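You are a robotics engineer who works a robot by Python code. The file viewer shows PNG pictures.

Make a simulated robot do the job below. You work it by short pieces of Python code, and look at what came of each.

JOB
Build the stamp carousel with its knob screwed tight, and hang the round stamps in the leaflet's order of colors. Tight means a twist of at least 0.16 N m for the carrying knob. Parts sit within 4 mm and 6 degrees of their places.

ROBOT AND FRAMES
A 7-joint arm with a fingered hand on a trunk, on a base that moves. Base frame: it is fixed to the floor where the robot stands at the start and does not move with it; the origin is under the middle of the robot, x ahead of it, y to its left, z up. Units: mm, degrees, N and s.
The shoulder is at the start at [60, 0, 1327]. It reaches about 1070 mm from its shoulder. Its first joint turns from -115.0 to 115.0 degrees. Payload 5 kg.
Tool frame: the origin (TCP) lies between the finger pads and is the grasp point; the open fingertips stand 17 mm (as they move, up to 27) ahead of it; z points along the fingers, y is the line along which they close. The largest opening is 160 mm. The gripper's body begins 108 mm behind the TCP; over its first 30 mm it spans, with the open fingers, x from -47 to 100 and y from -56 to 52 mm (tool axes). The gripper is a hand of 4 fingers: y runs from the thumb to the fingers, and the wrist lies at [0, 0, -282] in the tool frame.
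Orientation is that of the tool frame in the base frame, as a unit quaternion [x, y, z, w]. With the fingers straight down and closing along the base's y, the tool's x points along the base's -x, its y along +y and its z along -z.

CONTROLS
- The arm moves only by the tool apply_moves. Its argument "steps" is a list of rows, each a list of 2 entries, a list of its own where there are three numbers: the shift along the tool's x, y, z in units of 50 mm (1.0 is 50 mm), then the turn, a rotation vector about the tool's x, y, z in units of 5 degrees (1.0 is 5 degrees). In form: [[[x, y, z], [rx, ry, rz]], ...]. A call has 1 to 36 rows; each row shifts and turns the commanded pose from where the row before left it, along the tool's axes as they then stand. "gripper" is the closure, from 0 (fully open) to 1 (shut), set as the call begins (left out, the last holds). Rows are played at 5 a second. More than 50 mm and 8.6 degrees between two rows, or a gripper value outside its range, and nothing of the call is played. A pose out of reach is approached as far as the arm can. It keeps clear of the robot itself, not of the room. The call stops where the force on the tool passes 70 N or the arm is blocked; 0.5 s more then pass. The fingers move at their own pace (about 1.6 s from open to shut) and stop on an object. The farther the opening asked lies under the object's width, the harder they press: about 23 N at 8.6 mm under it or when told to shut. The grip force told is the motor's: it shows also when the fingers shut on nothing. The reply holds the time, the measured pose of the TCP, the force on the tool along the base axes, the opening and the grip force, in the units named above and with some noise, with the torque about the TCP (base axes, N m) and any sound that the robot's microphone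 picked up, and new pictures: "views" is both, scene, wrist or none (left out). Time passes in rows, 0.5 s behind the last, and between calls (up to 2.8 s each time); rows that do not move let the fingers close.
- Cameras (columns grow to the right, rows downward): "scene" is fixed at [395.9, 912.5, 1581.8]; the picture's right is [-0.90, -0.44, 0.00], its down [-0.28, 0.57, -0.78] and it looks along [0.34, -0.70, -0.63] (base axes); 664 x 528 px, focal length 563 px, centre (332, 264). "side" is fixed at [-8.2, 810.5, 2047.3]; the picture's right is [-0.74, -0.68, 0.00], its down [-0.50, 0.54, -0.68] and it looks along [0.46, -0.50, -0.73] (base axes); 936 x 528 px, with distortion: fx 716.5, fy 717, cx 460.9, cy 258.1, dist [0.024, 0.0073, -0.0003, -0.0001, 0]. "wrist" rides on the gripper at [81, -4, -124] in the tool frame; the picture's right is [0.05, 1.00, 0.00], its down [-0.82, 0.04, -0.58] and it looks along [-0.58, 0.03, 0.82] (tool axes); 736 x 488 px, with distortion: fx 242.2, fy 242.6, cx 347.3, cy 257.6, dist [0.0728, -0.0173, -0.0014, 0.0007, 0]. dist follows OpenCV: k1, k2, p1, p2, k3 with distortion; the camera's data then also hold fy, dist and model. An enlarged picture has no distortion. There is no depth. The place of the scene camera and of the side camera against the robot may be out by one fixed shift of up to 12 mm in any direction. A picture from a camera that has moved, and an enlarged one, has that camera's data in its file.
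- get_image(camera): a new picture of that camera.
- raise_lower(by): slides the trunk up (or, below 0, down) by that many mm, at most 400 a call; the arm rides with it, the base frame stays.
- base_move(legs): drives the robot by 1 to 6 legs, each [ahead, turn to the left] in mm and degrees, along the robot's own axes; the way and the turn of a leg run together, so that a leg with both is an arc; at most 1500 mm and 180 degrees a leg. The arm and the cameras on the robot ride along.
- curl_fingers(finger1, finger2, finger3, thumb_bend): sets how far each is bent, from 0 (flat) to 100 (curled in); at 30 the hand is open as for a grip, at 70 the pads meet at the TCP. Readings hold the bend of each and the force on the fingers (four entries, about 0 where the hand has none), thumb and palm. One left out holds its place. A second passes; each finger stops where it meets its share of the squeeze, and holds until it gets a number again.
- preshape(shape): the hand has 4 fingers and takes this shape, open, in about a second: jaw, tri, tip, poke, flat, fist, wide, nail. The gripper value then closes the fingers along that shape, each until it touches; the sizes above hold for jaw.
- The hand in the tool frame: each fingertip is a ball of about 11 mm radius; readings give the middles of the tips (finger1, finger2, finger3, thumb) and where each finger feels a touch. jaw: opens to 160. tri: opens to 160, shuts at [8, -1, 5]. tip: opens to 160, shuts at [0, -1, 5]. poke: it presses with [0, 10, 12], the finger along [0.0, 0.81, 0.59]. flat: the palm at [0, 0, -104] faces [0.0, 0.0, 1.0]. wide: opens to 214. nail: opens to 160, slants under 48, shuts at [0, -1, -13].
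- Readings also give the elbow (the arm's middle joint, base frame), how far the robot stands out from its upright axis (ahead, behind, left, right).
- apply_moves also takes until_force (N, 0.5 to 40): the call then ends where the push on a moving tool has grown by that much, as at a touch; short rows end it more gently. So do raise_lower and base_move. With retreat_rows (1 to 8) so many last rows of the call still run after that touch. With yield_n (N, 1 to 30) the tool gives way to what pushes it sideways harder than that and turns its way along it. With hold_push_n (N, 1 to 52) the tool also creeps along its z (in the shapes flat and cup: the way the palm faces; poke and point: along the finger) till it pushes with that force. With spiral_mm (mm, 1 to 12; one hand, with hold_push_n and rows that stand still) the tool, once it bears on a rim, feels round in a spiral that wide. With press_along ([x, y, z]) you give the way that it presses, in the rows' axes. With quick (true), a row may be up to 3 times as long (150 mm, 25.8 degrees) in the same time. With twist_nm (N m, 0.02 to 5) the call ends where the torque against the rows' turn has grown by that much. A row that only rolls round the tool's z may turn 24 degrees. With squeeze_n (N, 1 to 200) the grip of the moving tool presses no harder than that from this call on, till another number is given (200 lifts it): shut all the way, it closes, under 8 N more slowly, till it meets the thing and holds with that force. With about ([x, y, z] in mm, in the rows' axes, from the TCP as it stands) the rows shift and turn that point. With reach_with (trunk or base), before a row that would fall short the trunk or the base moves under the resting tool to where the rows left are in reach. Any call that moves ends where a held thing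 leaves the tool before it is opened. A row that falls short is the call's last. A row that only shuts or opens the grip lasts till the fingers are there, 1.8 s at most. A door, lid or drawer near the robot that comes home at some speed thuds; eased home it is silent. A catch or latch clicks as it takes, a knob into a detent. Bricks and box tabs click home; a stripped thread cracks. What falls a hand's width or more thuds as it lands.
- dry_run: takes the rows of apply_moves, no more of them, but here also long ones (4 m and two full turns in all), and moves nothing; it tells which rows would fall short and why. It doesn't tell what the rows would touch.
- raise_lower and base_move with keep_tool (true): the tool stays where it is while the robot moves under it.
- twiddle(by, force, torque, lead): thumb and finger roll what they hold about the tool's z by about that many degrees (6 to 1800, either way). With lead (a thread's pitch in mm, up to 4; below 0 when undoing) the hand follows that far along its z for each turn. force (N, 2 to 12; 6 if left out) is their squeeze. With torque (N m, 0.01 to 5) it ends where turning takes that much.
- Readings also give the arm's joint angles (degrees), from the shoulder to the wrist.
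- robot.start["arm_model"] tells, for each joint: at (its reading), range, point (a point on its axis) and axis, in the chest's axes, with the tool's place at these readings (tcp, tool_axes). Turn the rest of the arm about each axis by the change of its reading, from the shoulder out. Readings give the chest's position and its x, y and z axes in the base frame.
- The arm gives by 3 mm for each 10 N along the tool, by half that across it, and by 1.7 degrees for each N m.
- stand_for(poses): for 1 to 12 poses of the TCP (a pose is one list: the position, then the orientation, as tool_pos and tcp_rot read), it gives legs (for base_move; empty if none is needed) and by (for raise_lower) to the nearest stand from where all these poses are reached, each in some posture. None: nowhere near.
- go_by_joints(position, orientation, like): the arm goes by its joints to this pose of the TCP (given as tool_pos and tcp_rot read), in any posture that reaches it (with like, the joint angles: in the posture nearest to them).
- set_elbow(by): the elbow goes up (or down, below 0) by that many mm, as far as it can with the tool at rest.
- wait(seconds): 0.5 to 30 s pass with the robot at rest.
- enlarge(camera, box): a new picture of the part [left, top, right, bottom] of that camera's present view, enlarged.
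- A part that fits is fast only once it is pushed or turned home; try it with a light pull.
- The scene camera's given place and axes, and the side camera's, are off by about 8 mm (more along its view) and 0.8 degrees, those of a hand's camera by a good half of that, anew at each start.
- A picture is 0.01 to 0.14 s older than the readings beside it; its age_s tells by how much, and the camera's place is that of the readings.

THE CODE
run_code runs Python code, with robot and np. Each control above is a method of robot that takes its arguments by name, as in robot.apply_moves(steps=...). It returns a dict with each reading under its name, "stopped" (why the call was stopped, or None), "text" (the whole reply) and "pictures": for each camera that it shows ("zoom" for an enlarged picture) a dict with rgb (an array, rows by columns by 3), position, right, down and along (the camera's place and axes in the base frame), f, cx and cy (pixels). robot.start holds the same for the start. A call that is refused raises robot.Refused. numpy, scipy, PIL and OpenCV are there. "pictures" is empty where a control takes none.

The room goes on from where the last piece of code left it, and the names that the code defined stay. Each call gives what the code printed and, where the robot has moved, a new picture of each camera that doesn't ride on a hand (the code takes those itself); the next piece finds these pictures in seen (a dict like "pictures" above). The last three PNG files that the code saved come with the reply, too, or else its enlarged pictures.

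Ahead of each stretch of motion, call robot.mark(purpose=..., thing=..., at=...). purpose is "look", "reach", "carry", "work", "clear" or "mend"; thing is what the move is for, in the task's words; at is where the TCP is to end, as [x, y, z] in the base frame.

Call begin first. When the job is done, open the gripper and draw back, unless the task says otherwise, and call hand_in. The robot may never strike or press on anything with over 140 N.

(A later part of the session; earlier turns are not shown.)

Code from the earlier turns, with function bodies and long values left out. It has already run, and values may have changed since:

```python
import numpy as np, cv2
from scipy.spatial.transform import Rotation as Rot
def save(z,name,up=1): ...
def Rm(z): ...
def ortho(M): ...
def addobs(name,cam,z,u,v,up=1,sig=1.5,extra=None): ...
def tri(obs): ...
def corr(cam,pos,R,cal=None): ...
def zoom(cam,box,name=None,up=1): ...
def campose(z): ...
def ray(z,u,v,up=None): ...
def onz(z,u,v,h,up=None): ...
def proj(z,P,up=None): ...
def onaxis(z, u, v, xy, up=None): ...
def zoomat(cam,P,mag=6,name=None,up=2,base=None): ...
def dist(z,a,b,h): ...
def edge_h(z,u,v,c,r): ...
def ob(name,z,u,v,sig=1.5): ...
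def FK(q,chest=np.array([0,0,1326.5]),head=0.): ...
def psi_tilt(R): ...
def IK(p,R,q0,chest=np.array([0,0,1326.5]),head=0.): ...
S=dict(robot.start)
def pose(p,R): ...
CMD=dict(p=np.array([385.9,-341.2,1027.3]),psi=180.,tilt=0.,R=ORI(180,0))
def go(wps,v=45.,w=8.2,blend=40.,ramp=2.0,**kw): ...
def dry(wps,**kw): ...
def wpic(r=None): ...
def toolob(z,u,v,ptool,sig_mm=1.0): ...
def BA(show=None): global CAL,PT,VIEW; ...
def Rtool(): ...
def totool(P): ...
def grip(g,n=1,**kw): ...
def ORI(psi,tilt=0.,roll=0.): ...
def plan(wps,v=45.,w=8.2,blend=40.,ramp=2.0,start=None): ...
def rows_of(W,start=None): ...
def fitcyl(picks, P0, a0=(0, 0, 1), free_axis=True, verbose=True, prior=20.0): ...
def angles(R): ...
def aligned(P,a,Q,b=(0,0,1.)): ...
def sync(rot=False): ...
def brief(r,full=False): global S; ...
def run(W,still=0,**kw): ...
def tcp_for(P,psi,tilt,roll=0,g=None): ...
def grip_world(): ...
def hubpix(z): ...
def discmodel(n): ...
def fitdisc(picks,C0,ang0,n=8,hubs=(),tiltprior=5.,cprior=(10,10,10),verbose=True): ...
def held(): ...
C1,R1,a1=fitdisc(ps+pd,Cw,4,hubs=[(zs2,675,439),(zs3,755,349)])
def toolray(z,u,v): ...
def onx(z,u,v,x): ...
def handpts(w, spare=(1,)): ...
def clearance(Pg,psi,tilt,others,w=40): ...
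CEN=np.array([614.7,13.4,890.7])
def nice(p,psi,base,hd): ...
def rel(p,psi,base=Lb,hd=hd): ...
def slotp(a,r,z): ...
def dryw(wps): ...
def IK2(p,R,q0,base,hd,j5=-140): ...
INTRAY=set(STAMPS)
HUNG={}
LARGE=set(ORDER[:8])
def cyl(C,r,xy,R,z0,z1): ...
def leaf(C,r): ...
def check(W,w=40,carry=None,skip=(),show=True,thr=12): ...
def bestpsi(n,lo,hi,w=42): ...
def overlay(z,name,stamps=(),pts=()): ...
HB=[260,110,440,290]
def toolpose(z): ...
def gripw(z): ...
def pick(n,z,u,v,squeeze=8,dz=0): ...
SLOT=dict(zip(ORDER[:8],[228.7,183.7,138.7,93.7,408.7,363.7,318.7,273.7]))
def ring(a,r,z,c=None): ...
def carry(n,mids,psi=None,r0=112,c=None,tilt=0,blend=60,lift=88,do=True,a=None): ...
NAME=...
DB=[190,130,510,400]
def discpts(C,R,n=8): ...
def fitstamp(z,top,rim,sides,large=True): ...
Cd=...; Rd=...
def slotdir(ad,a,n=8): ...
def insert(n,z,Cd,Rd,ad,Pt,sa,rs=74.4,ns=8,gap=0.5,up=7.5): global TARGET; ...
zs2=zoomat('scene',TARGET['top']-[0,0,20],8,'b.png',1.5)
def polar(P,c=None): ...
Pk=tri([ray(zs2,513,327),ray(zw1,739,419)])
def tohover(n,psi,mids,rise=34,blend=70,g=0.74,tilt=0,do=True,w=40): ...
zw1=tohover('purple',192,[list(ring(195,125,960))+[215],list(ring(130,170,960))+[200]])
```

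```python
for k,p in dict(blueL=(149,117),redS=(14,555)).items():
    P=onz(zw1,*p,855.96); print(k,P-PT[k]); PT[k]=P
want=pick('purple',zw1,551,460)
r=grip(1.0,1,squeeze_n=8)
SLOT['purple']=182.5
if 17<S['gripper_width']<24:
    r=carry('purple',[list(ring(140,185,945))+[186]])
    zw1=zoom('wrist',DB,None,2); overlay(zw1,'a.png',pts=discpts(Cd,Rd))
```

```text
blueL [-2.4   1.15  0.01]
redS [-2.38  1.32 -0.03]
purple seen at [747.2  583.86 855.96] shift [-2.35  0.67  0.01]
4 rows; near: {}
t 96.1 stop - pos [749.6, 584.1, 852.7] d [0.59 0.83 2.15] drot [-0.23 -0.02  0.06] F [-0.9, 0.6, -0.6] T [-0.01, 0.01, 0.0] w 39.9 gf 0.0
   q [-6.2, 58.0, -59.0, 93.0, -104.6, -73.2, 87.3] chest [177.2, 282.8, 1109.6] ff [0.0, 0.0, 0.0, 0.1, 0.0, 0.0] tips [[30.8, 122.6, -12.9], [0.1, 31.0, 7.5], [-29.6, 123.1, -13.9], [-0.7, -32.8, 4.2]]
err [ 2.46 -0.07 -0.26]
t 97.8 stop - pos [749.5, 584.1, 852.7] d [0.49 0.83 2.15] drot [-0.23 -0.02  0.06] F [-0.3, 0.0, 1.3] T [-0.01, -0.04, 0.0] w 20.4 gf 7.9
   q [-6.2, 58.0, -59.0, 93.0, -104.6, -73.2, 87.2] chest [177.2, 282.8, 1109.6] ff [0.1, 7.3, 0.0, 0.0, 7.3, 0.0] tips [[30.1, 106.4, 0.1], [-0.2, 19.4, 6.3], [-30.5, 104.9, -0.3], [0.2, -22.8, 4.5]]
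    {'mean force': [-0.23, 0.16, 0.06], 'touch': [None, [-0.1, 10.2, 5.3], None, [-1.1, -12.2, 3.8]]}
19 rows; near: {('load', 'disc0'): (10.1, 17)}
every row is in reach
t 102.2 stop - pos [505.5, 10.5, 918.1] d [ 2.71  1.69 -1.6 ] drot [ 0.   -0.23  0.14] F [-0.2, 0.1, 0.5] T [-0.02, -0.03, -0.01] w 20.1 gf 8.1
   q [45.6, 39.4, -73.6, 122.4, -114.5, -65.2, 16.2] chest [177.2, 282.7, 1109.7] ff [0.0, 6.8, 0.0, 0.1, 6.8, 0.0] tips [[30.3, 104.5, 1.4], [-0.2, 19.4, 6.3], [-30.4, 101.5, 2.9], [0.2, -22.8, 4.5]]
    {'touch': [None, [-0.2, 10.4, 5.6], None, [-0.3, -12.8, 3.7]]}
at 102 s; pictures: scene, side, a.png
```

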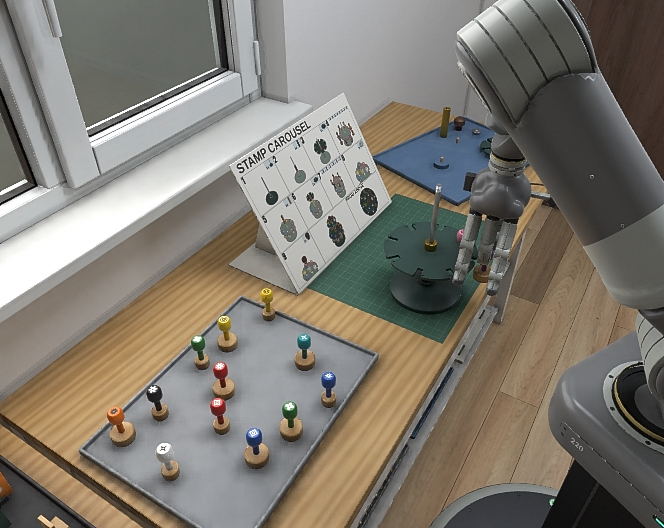

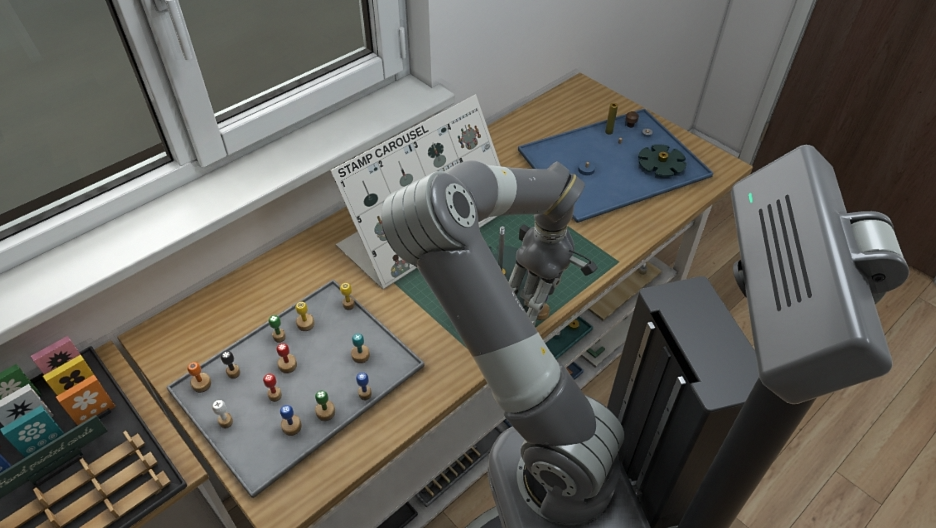

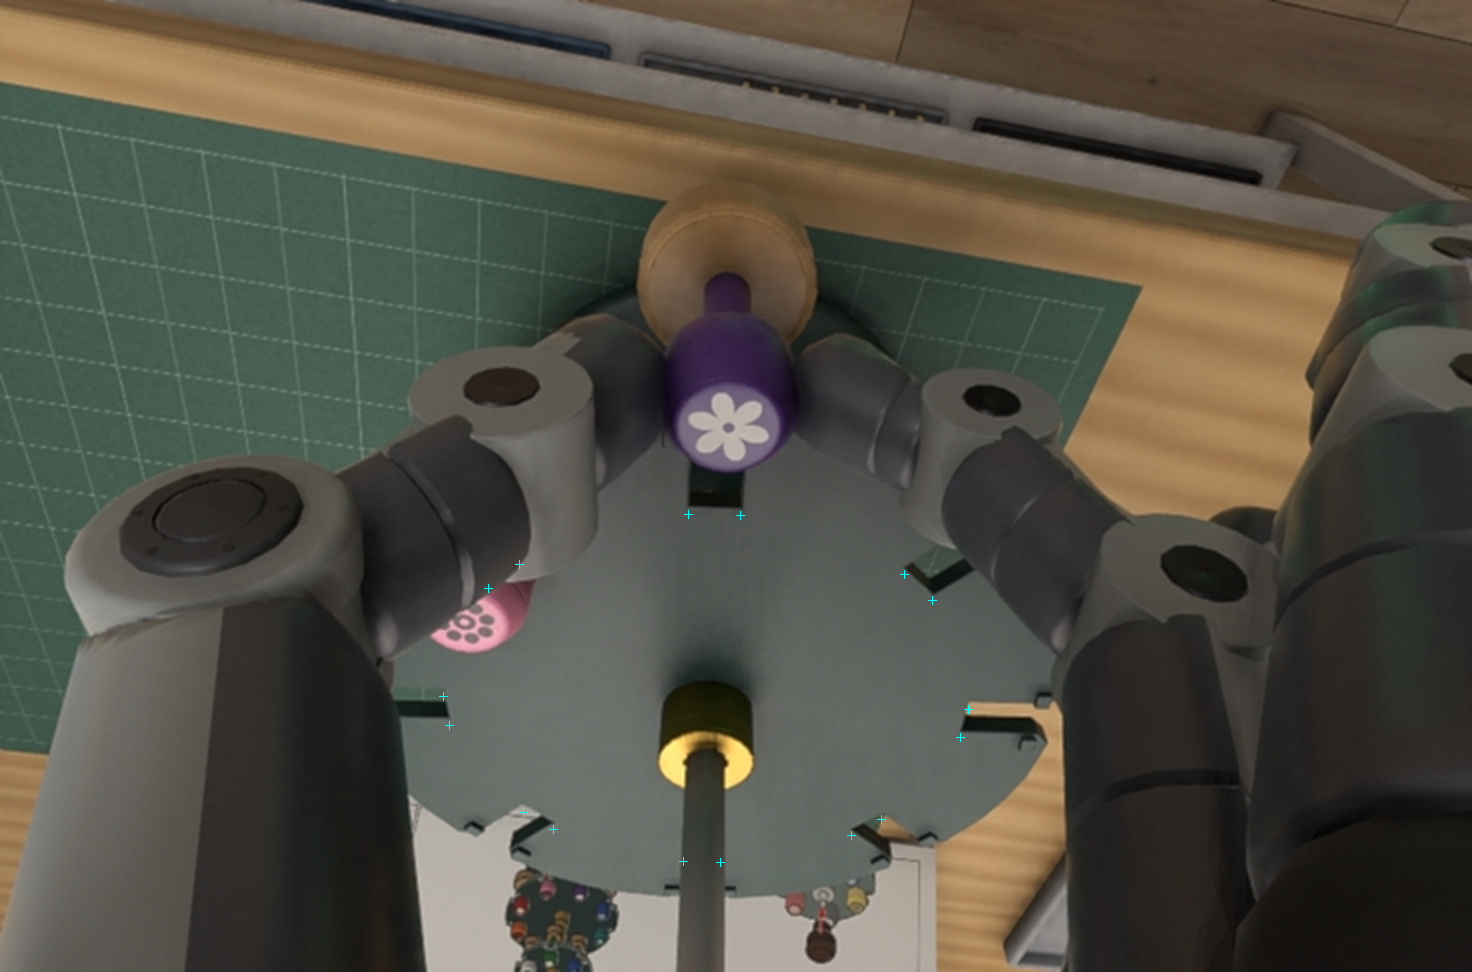

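```python
print('gripw(zoom)',gripw(zw1),'reading',grip_world())
r=brief(robot.wait(seconds=0.6))
zw2=zoom('wrist',DB,None,2); overlay(zw2,'a.png',pts=discpts(C1,(Rot.from_euler('z',-1.2,degrees=True).as_matrix()@R1)))
print('gripw(zoom)',gripw(zw2),'reading',grip_world())
```

```text
gripw(zoom) [503.65   9.85 914.9 ] reading [505.53  10.2  913.9 ]
t 102.8 stop - pos [505.4, 10.6, 918.2] d [ 2.61  1.79 -1.5 ] drot [-0.11 -0.23  0.14] F [-1.2, 0.5, -0.4] T [-0.04, -0.05, 0.0] w 20.1 gf 7.3
   q [45.5, 39.4, -73.7, 122.5, -114.5, -65.0, 16.1] chest [177.2, 282.6, 1109.7] ff [0.0, 6.8, 0.0, 0.1, 6.7, 0.1] tips [[30.3, 104.5, 1.4], [-0.2, 19.4, 6.3], [-30.4, 101.5, 2.9], [0.2, -22.8, 4.5]]
    {'mean force': [0.19, -0.18, -0.49], 'touch': [None, [0.3, 10.2, 6.1], None, [-0.8, -13.0, 3.3]]}
gripw(zoom) [503.66   9.84 914.96] reading [505.43  10.29 914.  ]
at 103 s; pictures: scene, side, a.png
```

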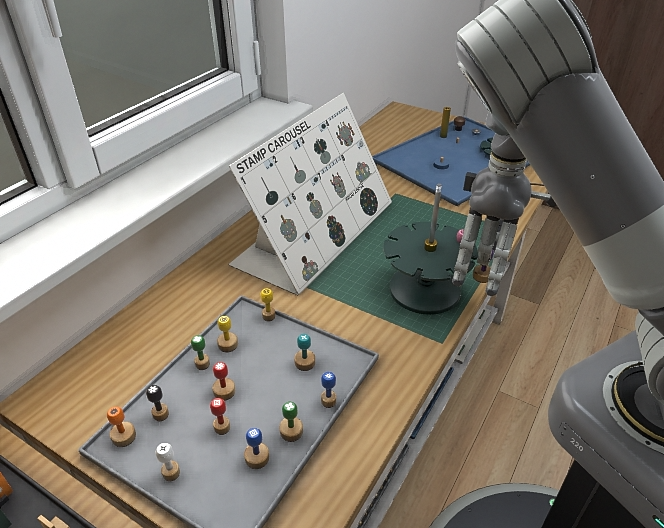

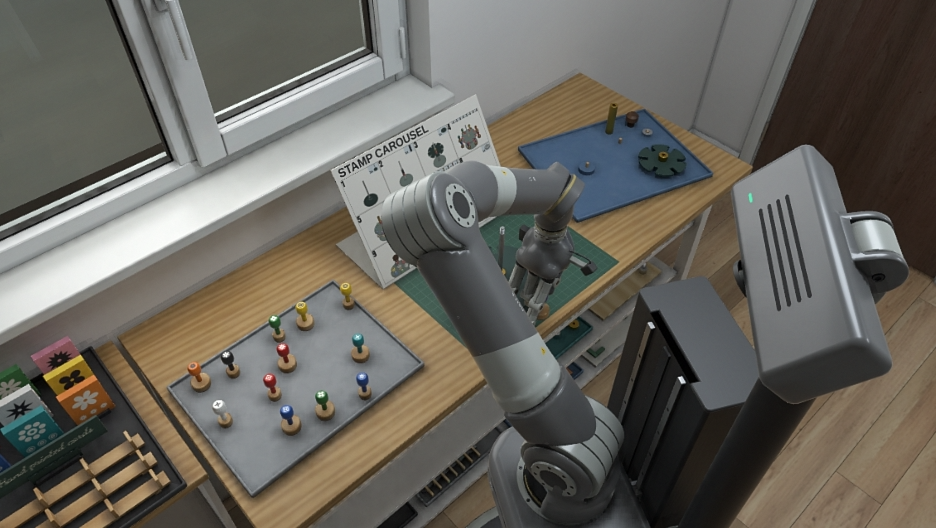

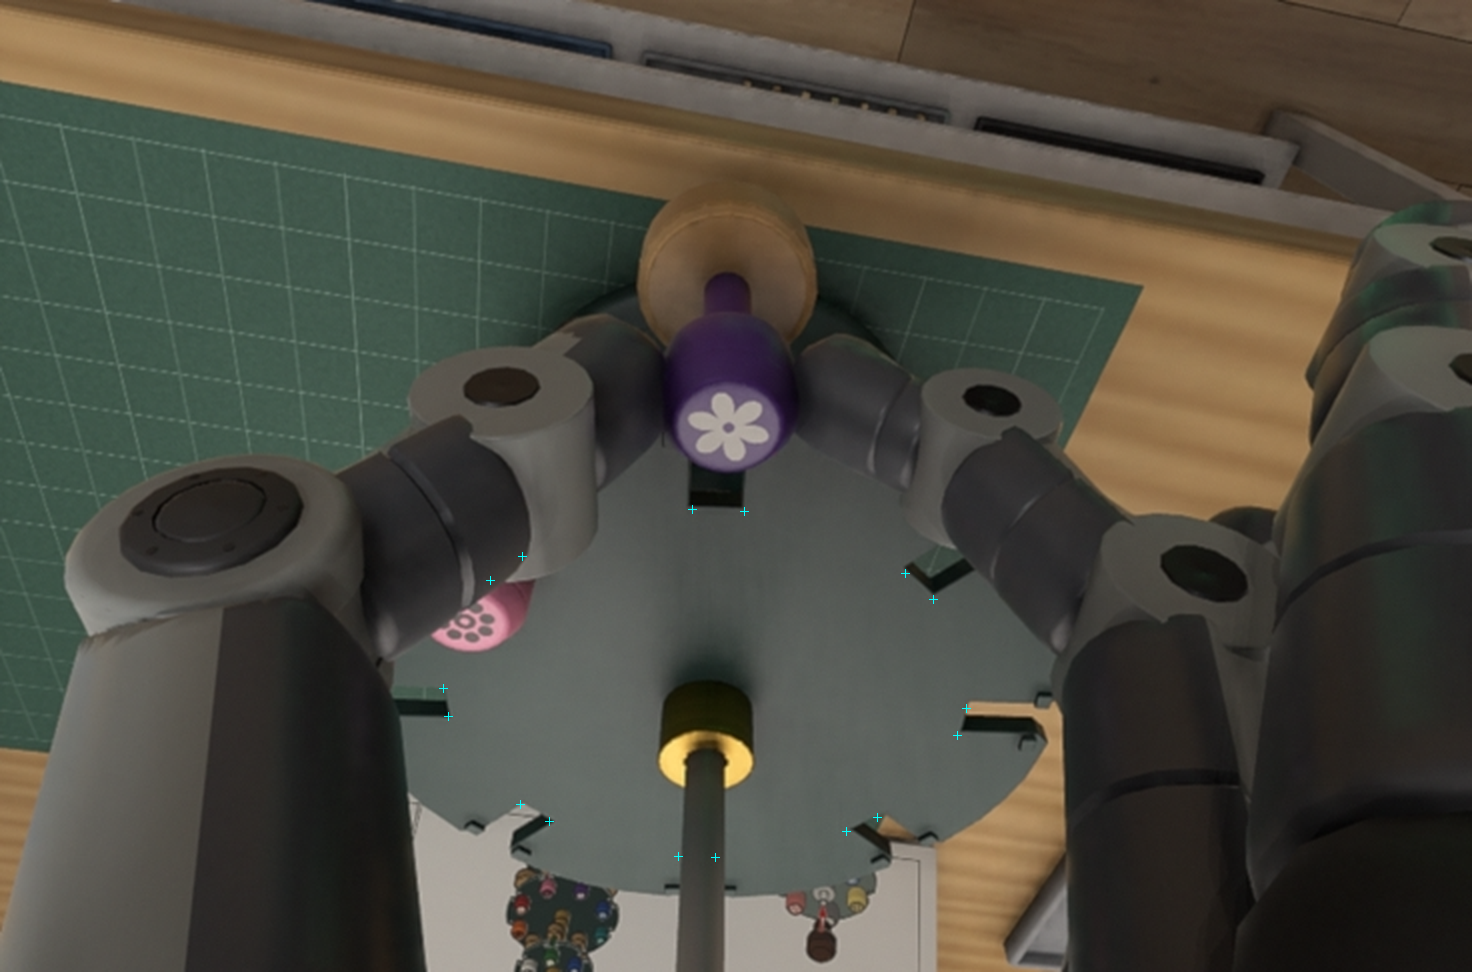

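```python
Cd,Rd,ad=fitdisc([(zw2,*p) for p in [(688,504),(742,507),(905,566),(932,594),(968,702),(960,729),(882,814),(851,828),(553,820),(522,804),(449,716),(444,686)]],C1,3,hubs=[(zw2,706,760)],cprior=(5,5,2),tiltprior=1.5)
Pt,sa=fitstamp(zw2,(728,427),(728,179),[(638,276),(817,278)])
def hang(n,z,Cd,Rd,ad,Pt,sa,**kw):
    r=insert(n,z,Cd,Rd,ad,Pt,sa,**kw)
    z=zoom('wrist',DB,None,1.5); overlay(z,'b.png',[TARGET['top']])
    return z
def release(n,g=0.775):
    robot.mark(purpose='clear',thing=NAME[n],at=list(map(float,CMD['p']+[0,0,35])))
    r=grip(g,1); HUNG[n]=TARGET['top']-[0,0,1.5]
    z=zoom('wrist',DB,None,1.5); overlay(z,'c.png',[HUNG[n]]); return z
zq=hang('purple',zw2,Cd,Rd,ad,Pt,sa,gap=1.8,rs=74.2)
```

```text
C [613.33  13.63 890.82] ang 3.39 normal lean [-0.21 -0.06] idx [9, 8, 7, 6, 5, 4, 3, 2, 15, 14, 13, 12] maxres [0.27 0.27 0.1  0.33 0.12 0.3  0.28 0.12 0.09 0.33 0.12 0.31 0.14]
stamp top [504.04   8.42 921.86] lean [0.14 0.3 ] res [ 0.02 -0.05 -0.05]
6 rows; near: {('hand', 'disc0'): (4.8, 5)}
t 105.0 stop - pos [539.4, 11.2, 912.6] d [1.32 1.44 0.41] drot [-0.11 -0.23  0.14] F [-0.2, -0.2, 0.3] T [-0.01, 0.0, 0.02] w 20.1 gf 7.9
   q [46.2, 41.8, -70.5, 118.3, -112.9, -66.3, 20.2] chest [177.3, 282.7, 1109.7] ff [0.0, 6.8, 0.0, 0.0, 6.8, 0.1] tips [[30.3, 104.5, 1.4], [-0.2, 19.4, 6.3], [-30.4, 101.5, 2.9], [0.2, -22.8, 4.5]]
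    {'touch': [None, [-0.1, 10.0, 6.2], None, [-0.9, -13.4, 4.0]]}
err [0.48 0.1  0.95] radial -0.49201132034539713
at 105 s; pictures: scene, side, b.png
```

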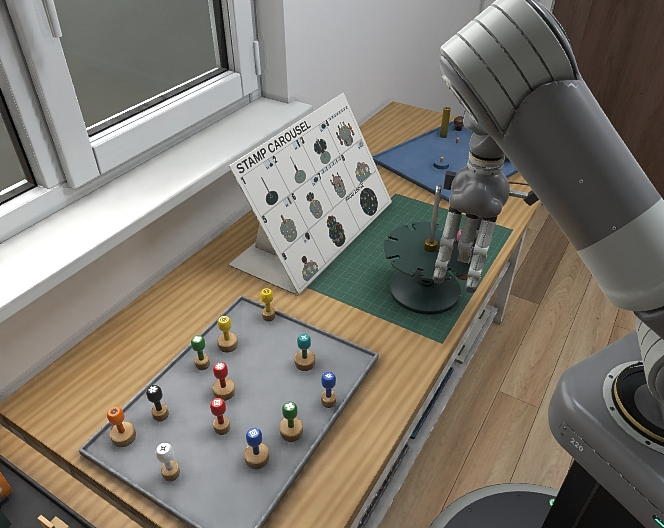

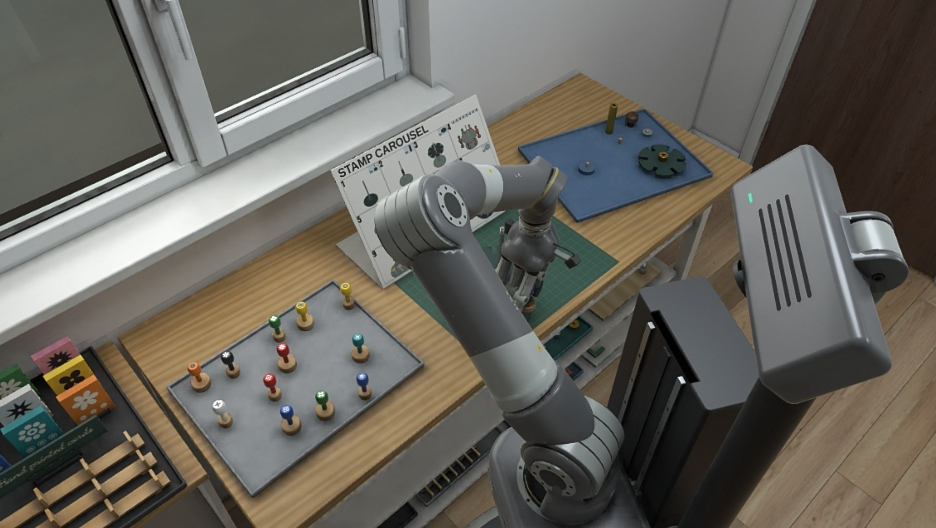

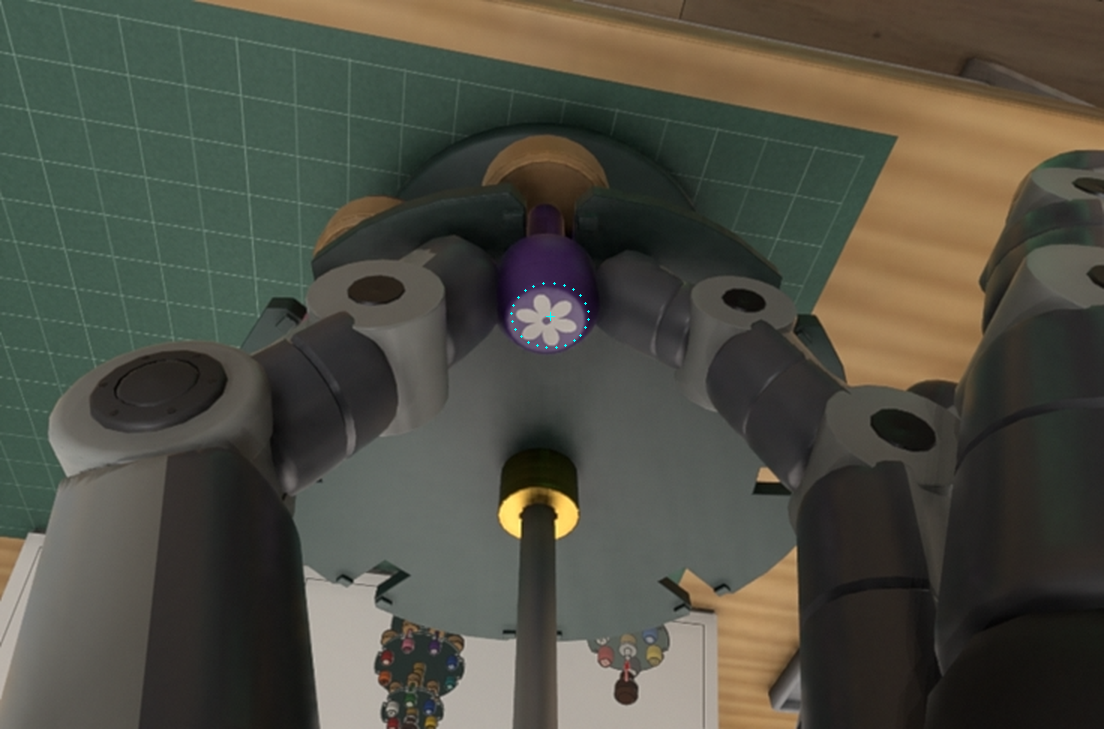

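```python
zq=release('purple')
PT['blueL']=PT['blueL']+[1.2,-0.4,0]; PT['redS']=PT['redS']+[1.2,-0.4,0]
bestpsi('blueL',130,190)
zw1=tohover('blueL',172,[list(ring(140,150,955))+[178]])
```

```text
t 106.5 stop - pos [539.2, 11.1, 912.9] d [1.12 1.34 0.71] drot [-0.11 -0.23  0.14] F [1.0, -0.2, -0.1] T [0.0, -0.01, -0.03] w 35.1 gf 0.0
   q [46.2, 41.8, -70.5, 118.3, -112.9, -66.3, 20.2] chest [177.2, 282.6, 1109.7] ff [0.0, 0.0, 0.1, 0.0, 0.0, 0.0] tips [[29.6, 121.1, -11.2], [-0.3, 28.3, 6.4], [-29.9, 121.9, -12.7], [0.2, -30.5, 3.6]]
    {'mean force': [0.08, 0.11, -0.16]}
blueL [(np.float64(4.7), 130), (np.float64(-2.4), 134), (np.float64(-4.8), 138), (np.float64(-6.0), 142), (np.float64(-5.3), 146), (np.float64(-1.3), 150), (np.float64(4.6), 154), (np.float64(9.1), 158), (np.float64(9.2), 162), (np.float64(9.0), 166), (np.float64(9.2), 170), (np.float64(9.9), 174), (np.float64(10.9), 178), (np.float64(12.2), 182), (np.float64(13.9), 186), (np.float64(15.9), 190)]
16 rows; near: {('hand', 'disc0'): (7.5, 0), ('hand', 'pink'): (6.0, 0), ('hand', 'purple'): (7.9, 0)}
every row is in reach
t 110.3 stop - pos [714.3, 518.5, 881.8] d [2.44 2.64 1.64] drot [ 0.11 -0.01  0.09] F [-0.7, 0.2, -0.1] T [0.02, -0.02, 0.04] w 41.0 gf 0.1
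   q [-9.6, 53.8, -66.5, 104.6, -102.9, -73.8, 97.4] chest [177.1, 282.8, 1109.7] ff [0.0, 0.0, 0.0, 0.1, 0.0, 0.0] tips [[30.1, 125.2, -14.3], [-0.2, 31.6, 7.3], [-29.9, 123.3, -12.7], [-0.2, -33.0, 5.2]]
blueL expected at [533.71 450.66]
at 110 s; pictures: scene, side, c.png, a.png
```

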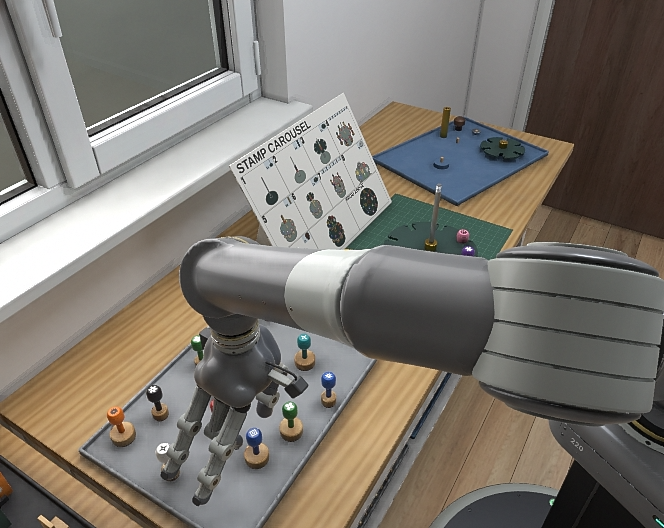

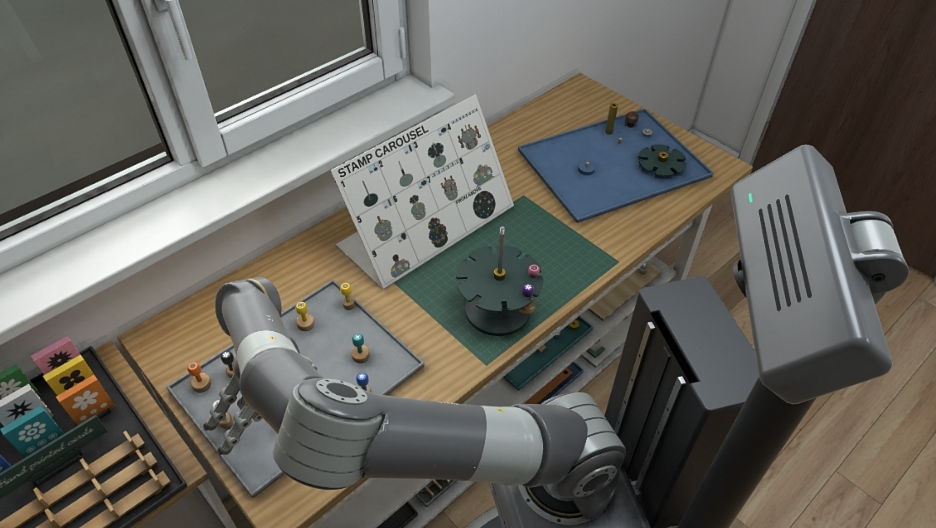

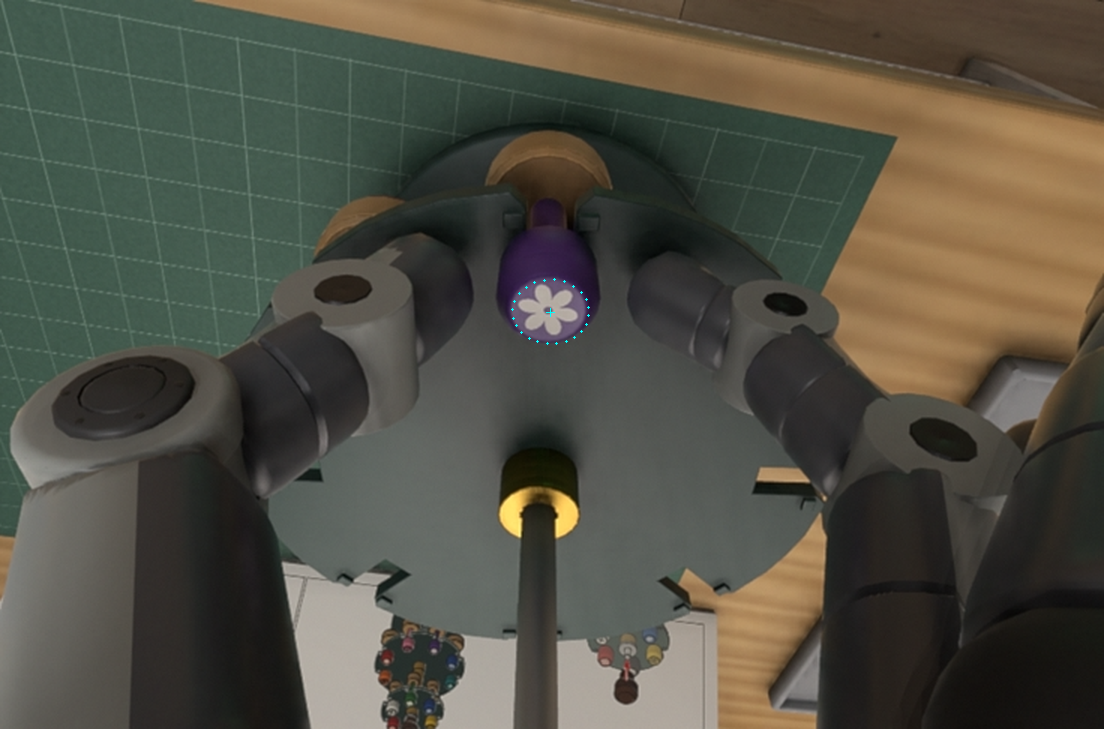

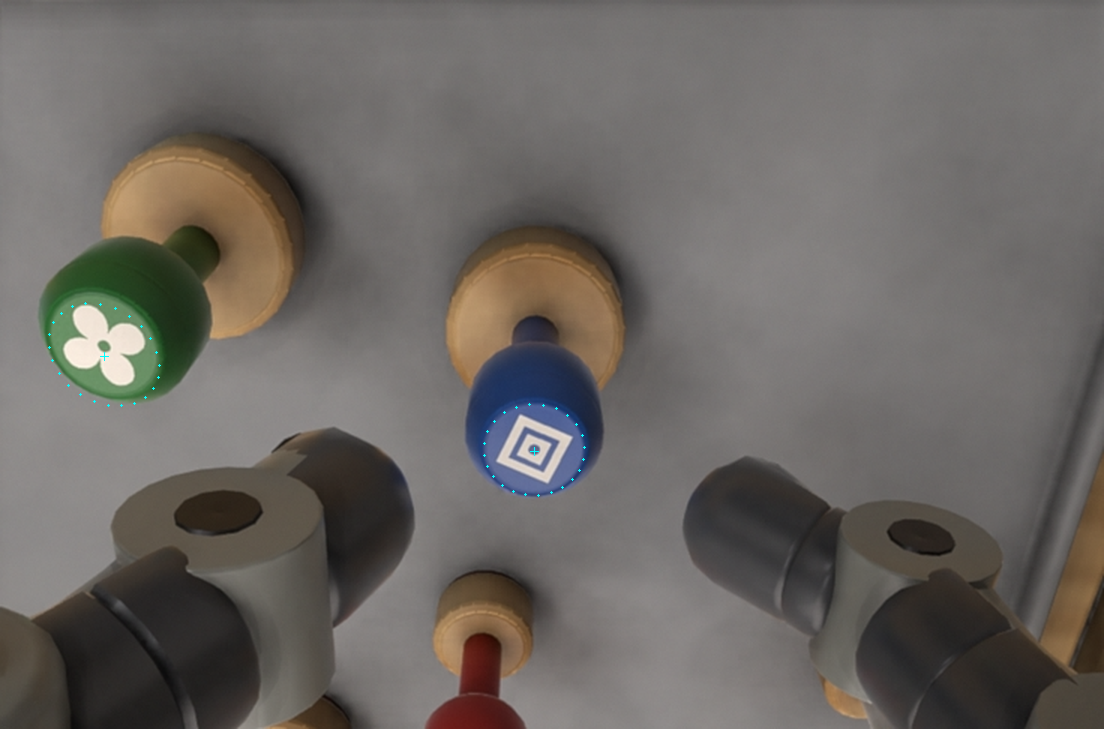

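```python
PT['greenL']=onz(zw1,104,346,855.96)
def pickcarry(n,u,v,mids,**kw):
    global zw1,r
    want=pick(n,zw1,u,v)
    r=grip(1.0,1,squeeze_n=8)
    if 17<S['gripper_width']<24:
        r=carry(n,mids,**kw)
        if r is not None:
            zw1=zoom('wrist',DB,None,2); overlay(zw1,'a.png',pts=discpts(Cd,Rd,6 if n not in LARGE else 8))
SLOT['blueL']=138.2
pickcarry('blueL',534,449,[list(ring(118,190,945))+[145]])
```

```text
blueL seen at [711.51 515.64 855.96] shift [-0.31  0.08  0.  ]
4 rows; near: {('hand', 'greenL'): (5.9, 3)}
t 111.5 stop - pos [710.5, 514.6, 852.2] d [1.3  1.35 1.97] drot [ 0.11 -0.01  0.09] F [-0.4, 0.0, 0.7] T [0.02, -0.01, 0.0] w 41.0 gf 0.1
   q [-8.7, 55.8, -64.4, 106.0, -101.0, -70.7, 94.2] chest [177.1, 282.8, 1109.7] ff [0.1, 0.0, 0.0, 0.0, 0.1, 0.0] tips [[30.1, 125.2, -14.3], [-0.2, 31.6, 7.3], [-29.9, 123.3, -12.7], [-0.2, -33.0, 5.2]]
err [-1.05 -1.33 -0.76]
t 112.8 stop - pos [710.6, 514.5, 851.8] d [1.4  1.25 1.57] drot [ 0.11 -0.01  0.09] F [0.7, 0.2, -0.5] T [0.02, 0.03, -0.01] w 20.3 gf 8.2
   q [-8.7, 55.8, -64.4, 106.0, -101.0, -70.7, 94.1] chest [177.2, 282.8, 1109.7] ff [0.0, 4.9, 0.1, 0.0, 4.8, 0.1] tips [[30.1, 121.3, -11.3], [-0.1, 19.3, 6.0], [-29.8, 117.7, -9.1], [0.7, -24.3, 4.2]]
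    {'mean force': [-0.17, -0.03, 0.02], 'touch': [None, [-1.5, 11.2, 7.4], None, [-1.2, -14.2, 4.0]]}
15 rows; near: {('load', 'disc0'): (11.3, 14)}
every row is in reach
t 116.4 stop - pos [534.0, 89.2, 920.0] d [2.59 0.92 0.3 ] drot [ 0.09 -0.4   0.22] F [-0.2, 0.3, -0.2] T [0.02, -0.01, -0.01] w 20.1 gf 8.3
   q [28.6, 42.0, -81.1, 127.7, -109.5, -67.7, 67.0] chest [177.2, 282.8, 1109.6] ff [0.0, 6.6, 0.0, 0.0, 6.8, 0.0] tips [[30.2, 94.5, 4.6], [-0.2, 18.2, 5.8], [-29.0, 107.4, -1.4], [0.7, -24.3, 4.2]]
    {'touch': [None, [-1.9, 10.5, 5.6], None, [-0.8, -14.0, 3.6]]}
at 116 s; pictures: scene, side, a.png
```

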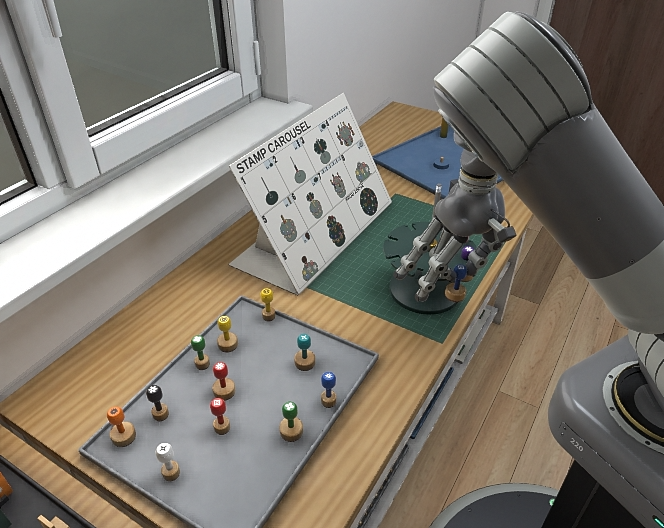

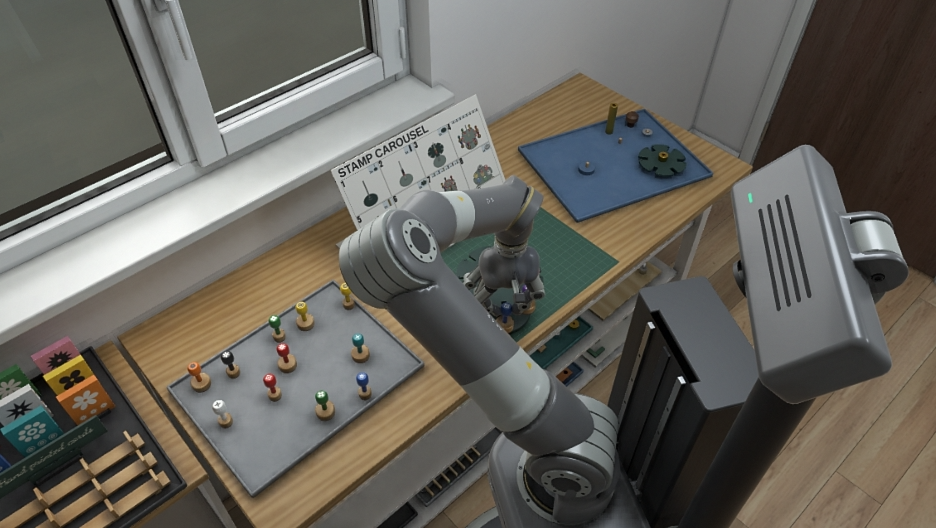

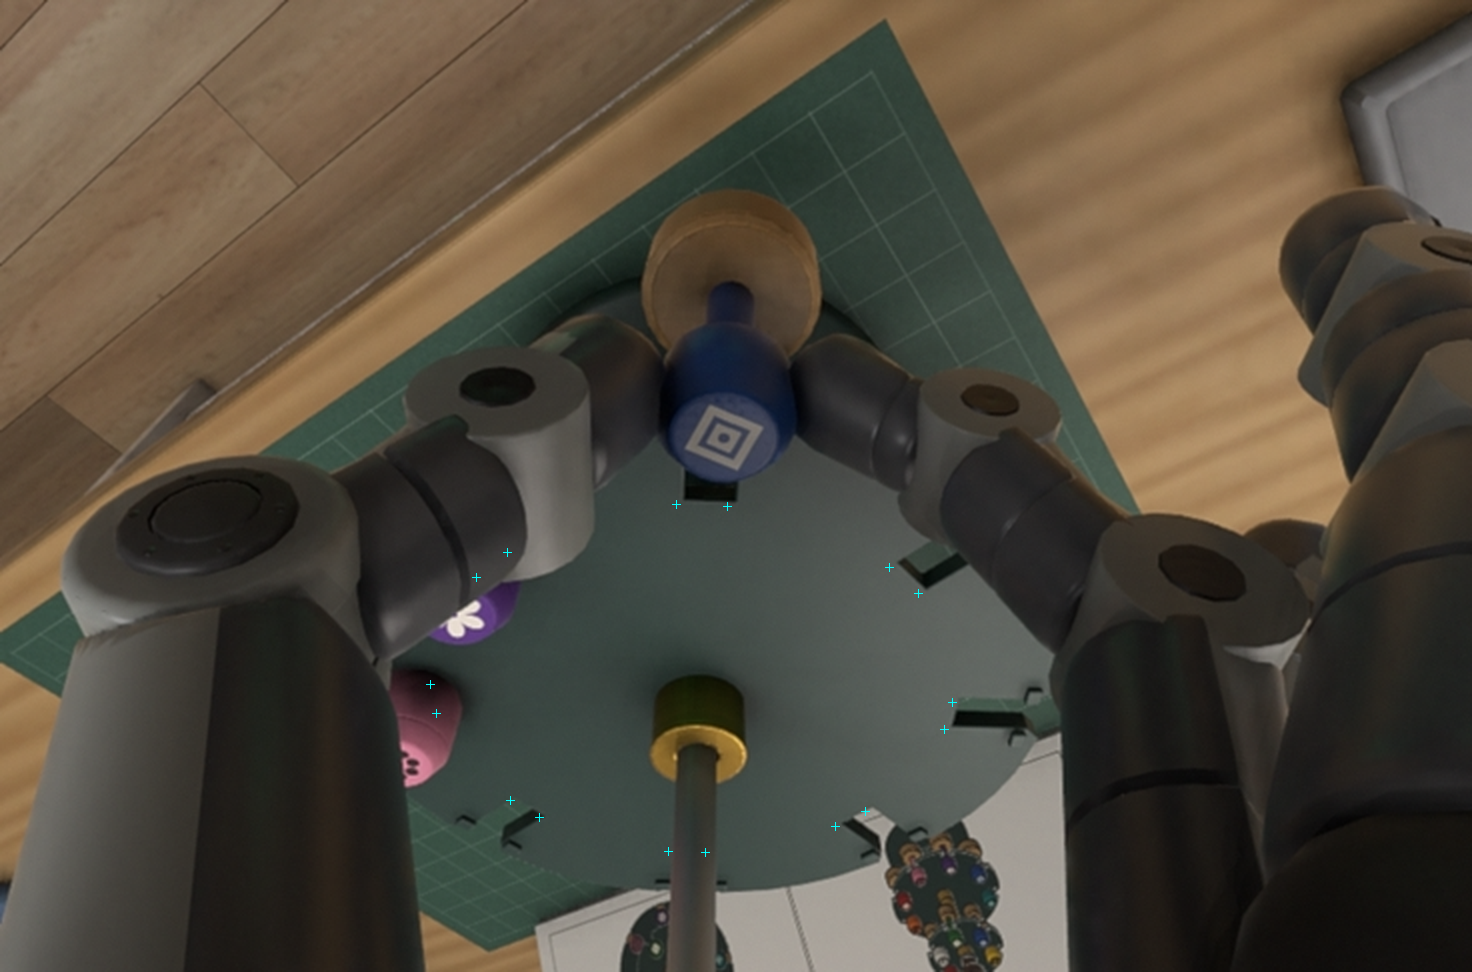

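```python
Cd,Rd,ad=fitdisc([(zw1,*p) for p in [(684,499),(737,502),(897,561),(925,589),(958,698),(950,726),(872,807),(842,821),(544,813),(516,798)]],C1,3,hubs=[(zw1,698,755)],cprior=(5,5,2),tiltprior=1.5)
Pt,sa=fitstamp(zw1,(724,438),(733,189),[(641,283),(821,286)])
zq=hang('blueL',zw1,Cd,Rd,ad,Pt,sa,gap=1.6,rs=74.2)
```

```text
C [613.64  15.66 890.44] ang 3.39 normal lean [-0.1  -0.03] idx [7, 6, 5, 4, 3, 2, 1, 0, 13, 12] maxres [0.18 0.32 0.3  0.08 0.29 0.22 0.2  0.32 0.31 0.22 0.21]
stamp top [534.21  87.72 923.09] lean [-0.9  -1.46] res [-0.09  0.24  0.22]
6 rows; near: {('hand', 'disc0'): (3.2, 5)}
t 118.6 stop - pos [556.9, 65.3, 911.0] d [1.94 0.45 0.44] drot [ 0.09 -0.4   0.22] F [-0.6, 1.2, -0.4] T [0.01, -0.01, 0.01] w 20.1 gf 8.4
   q [34.7, 44.4, -76.3, 122.5, -107.8, -68.7, 67.4] chest [177.2, 282.7, 1109.6] ff [0.0, 6.7, 0.1, 0.0, 6.9, 0.1] tips [[30.2, 94.5, 4.6], [-0.2, 18.2, 5.8], [-29.0, 107.4, -1.4], [0.7, -24.3, 4.2]]
    {'touch': [None, [-2.3, 10.5, 6.1], None, [-0.4, -13.9, 4.5]]}
err [-0.52 -2.39 -0.26] radial -1.2001893994259476
at 119 s; pictures: scene, side, b.png
```

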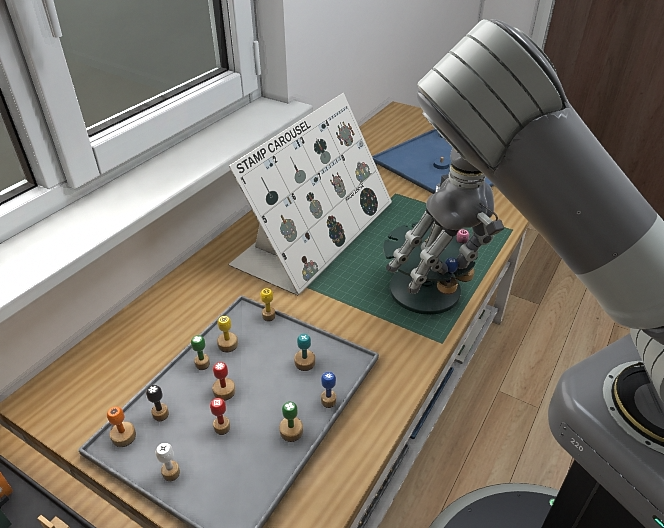

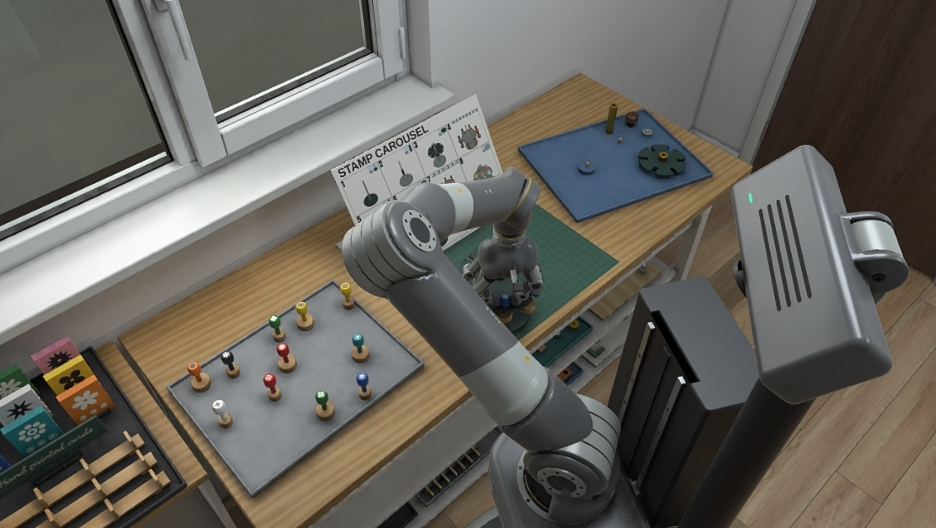

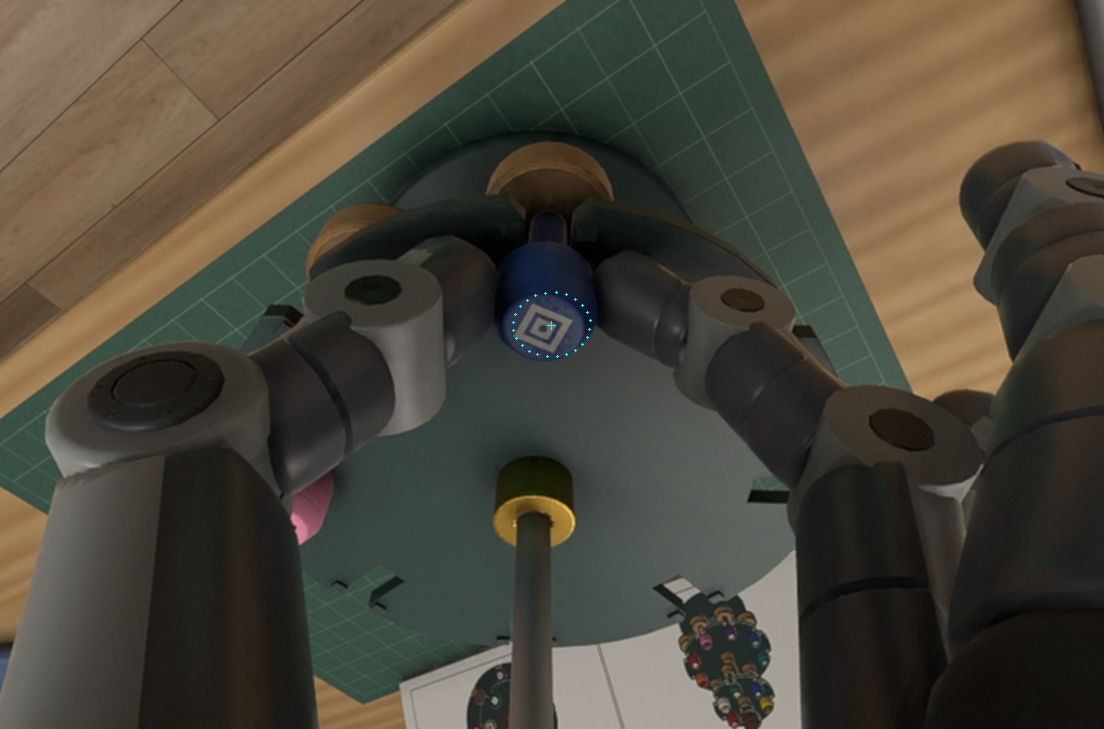

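```python
zq=release('blueL')
bestpsi('teal',90,150)
zw1=tohover('teal',114,[],g=0.74)
```

```text
t 120.1 stop - pos [556.9, 65.3, 911.1] d [1.94 0.45 0.54] drot [ 0.09 -0.4   0.22] F [0.6, 0.2, 0.2] T [0.02, -0.02, -0.01] w 35.2 gf 0.0
   q [34.7, 44.4, -76.3, 122.5, -107.8, -68.6, 67.4] chest [177.2, 282.7, 1109.6] ff [0.0, 0.1, 0.0, 0.1, 0.1, 0.1] tips [[30.2, 123.7, -15.6], [-0.5, 28.4, 6.9], [-30.2, 119.8, -11.5], [0.1, -30.9, 4.0]]
    {'mean force': [0.1, 0.05, -0.04]}
teal [(np.float64(6.2), 90), (np.float64(10.5), 94), (np.float64(16.7), 98), (np.float64(16.2), 102), (np.float64(10.1), 106), (np.float64(6.0), 110), (np.float64(4.9), 114), (np.float64(6.9), 118), (np.float64(7.9), 122), (np.float64(4.3), 126), (np.float64(3.8), 130), (np.float64(6.6), 134), (np.float64(12.0), 138), (np.float64(18.9), 142), (np.float64(12.3), 146), (np.float64(6.9), 150)]
10 rows; near: {('hand', 'disc0'): (6.0, 0), ('hand', 'purple'): (6.0, 0), ('hand', 'blueL'): (6.1, 0)}
every row is in reach
t 122.5 stop - pos [740.9, 313.2, 881.9] d [0.54 1.65 1.75] drot [-0.06 -0.1   0.08] F [-0.1, 0.0, -0.3] T [0.05, 0.0, 0.0] w 40.9 gf 0.2
   q [11.4, 54.4, -68.0, 105.8, -101.5, -74.4, 132.2] chest [177.4, 282.6, 1109.6] ff [0.0, 0.0, 0.1, 0.1, 0.0, 0.1] tips [[29.6, 124.8, -15.2], [0.0, 31.4, 7.2], [-30.1, 120.2, -9.9], [-0.3, -33.5, 3.8]]
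teal expected at [540.94 479.07]
at 123 s; pictures: scene, side, c.png, a.png
```

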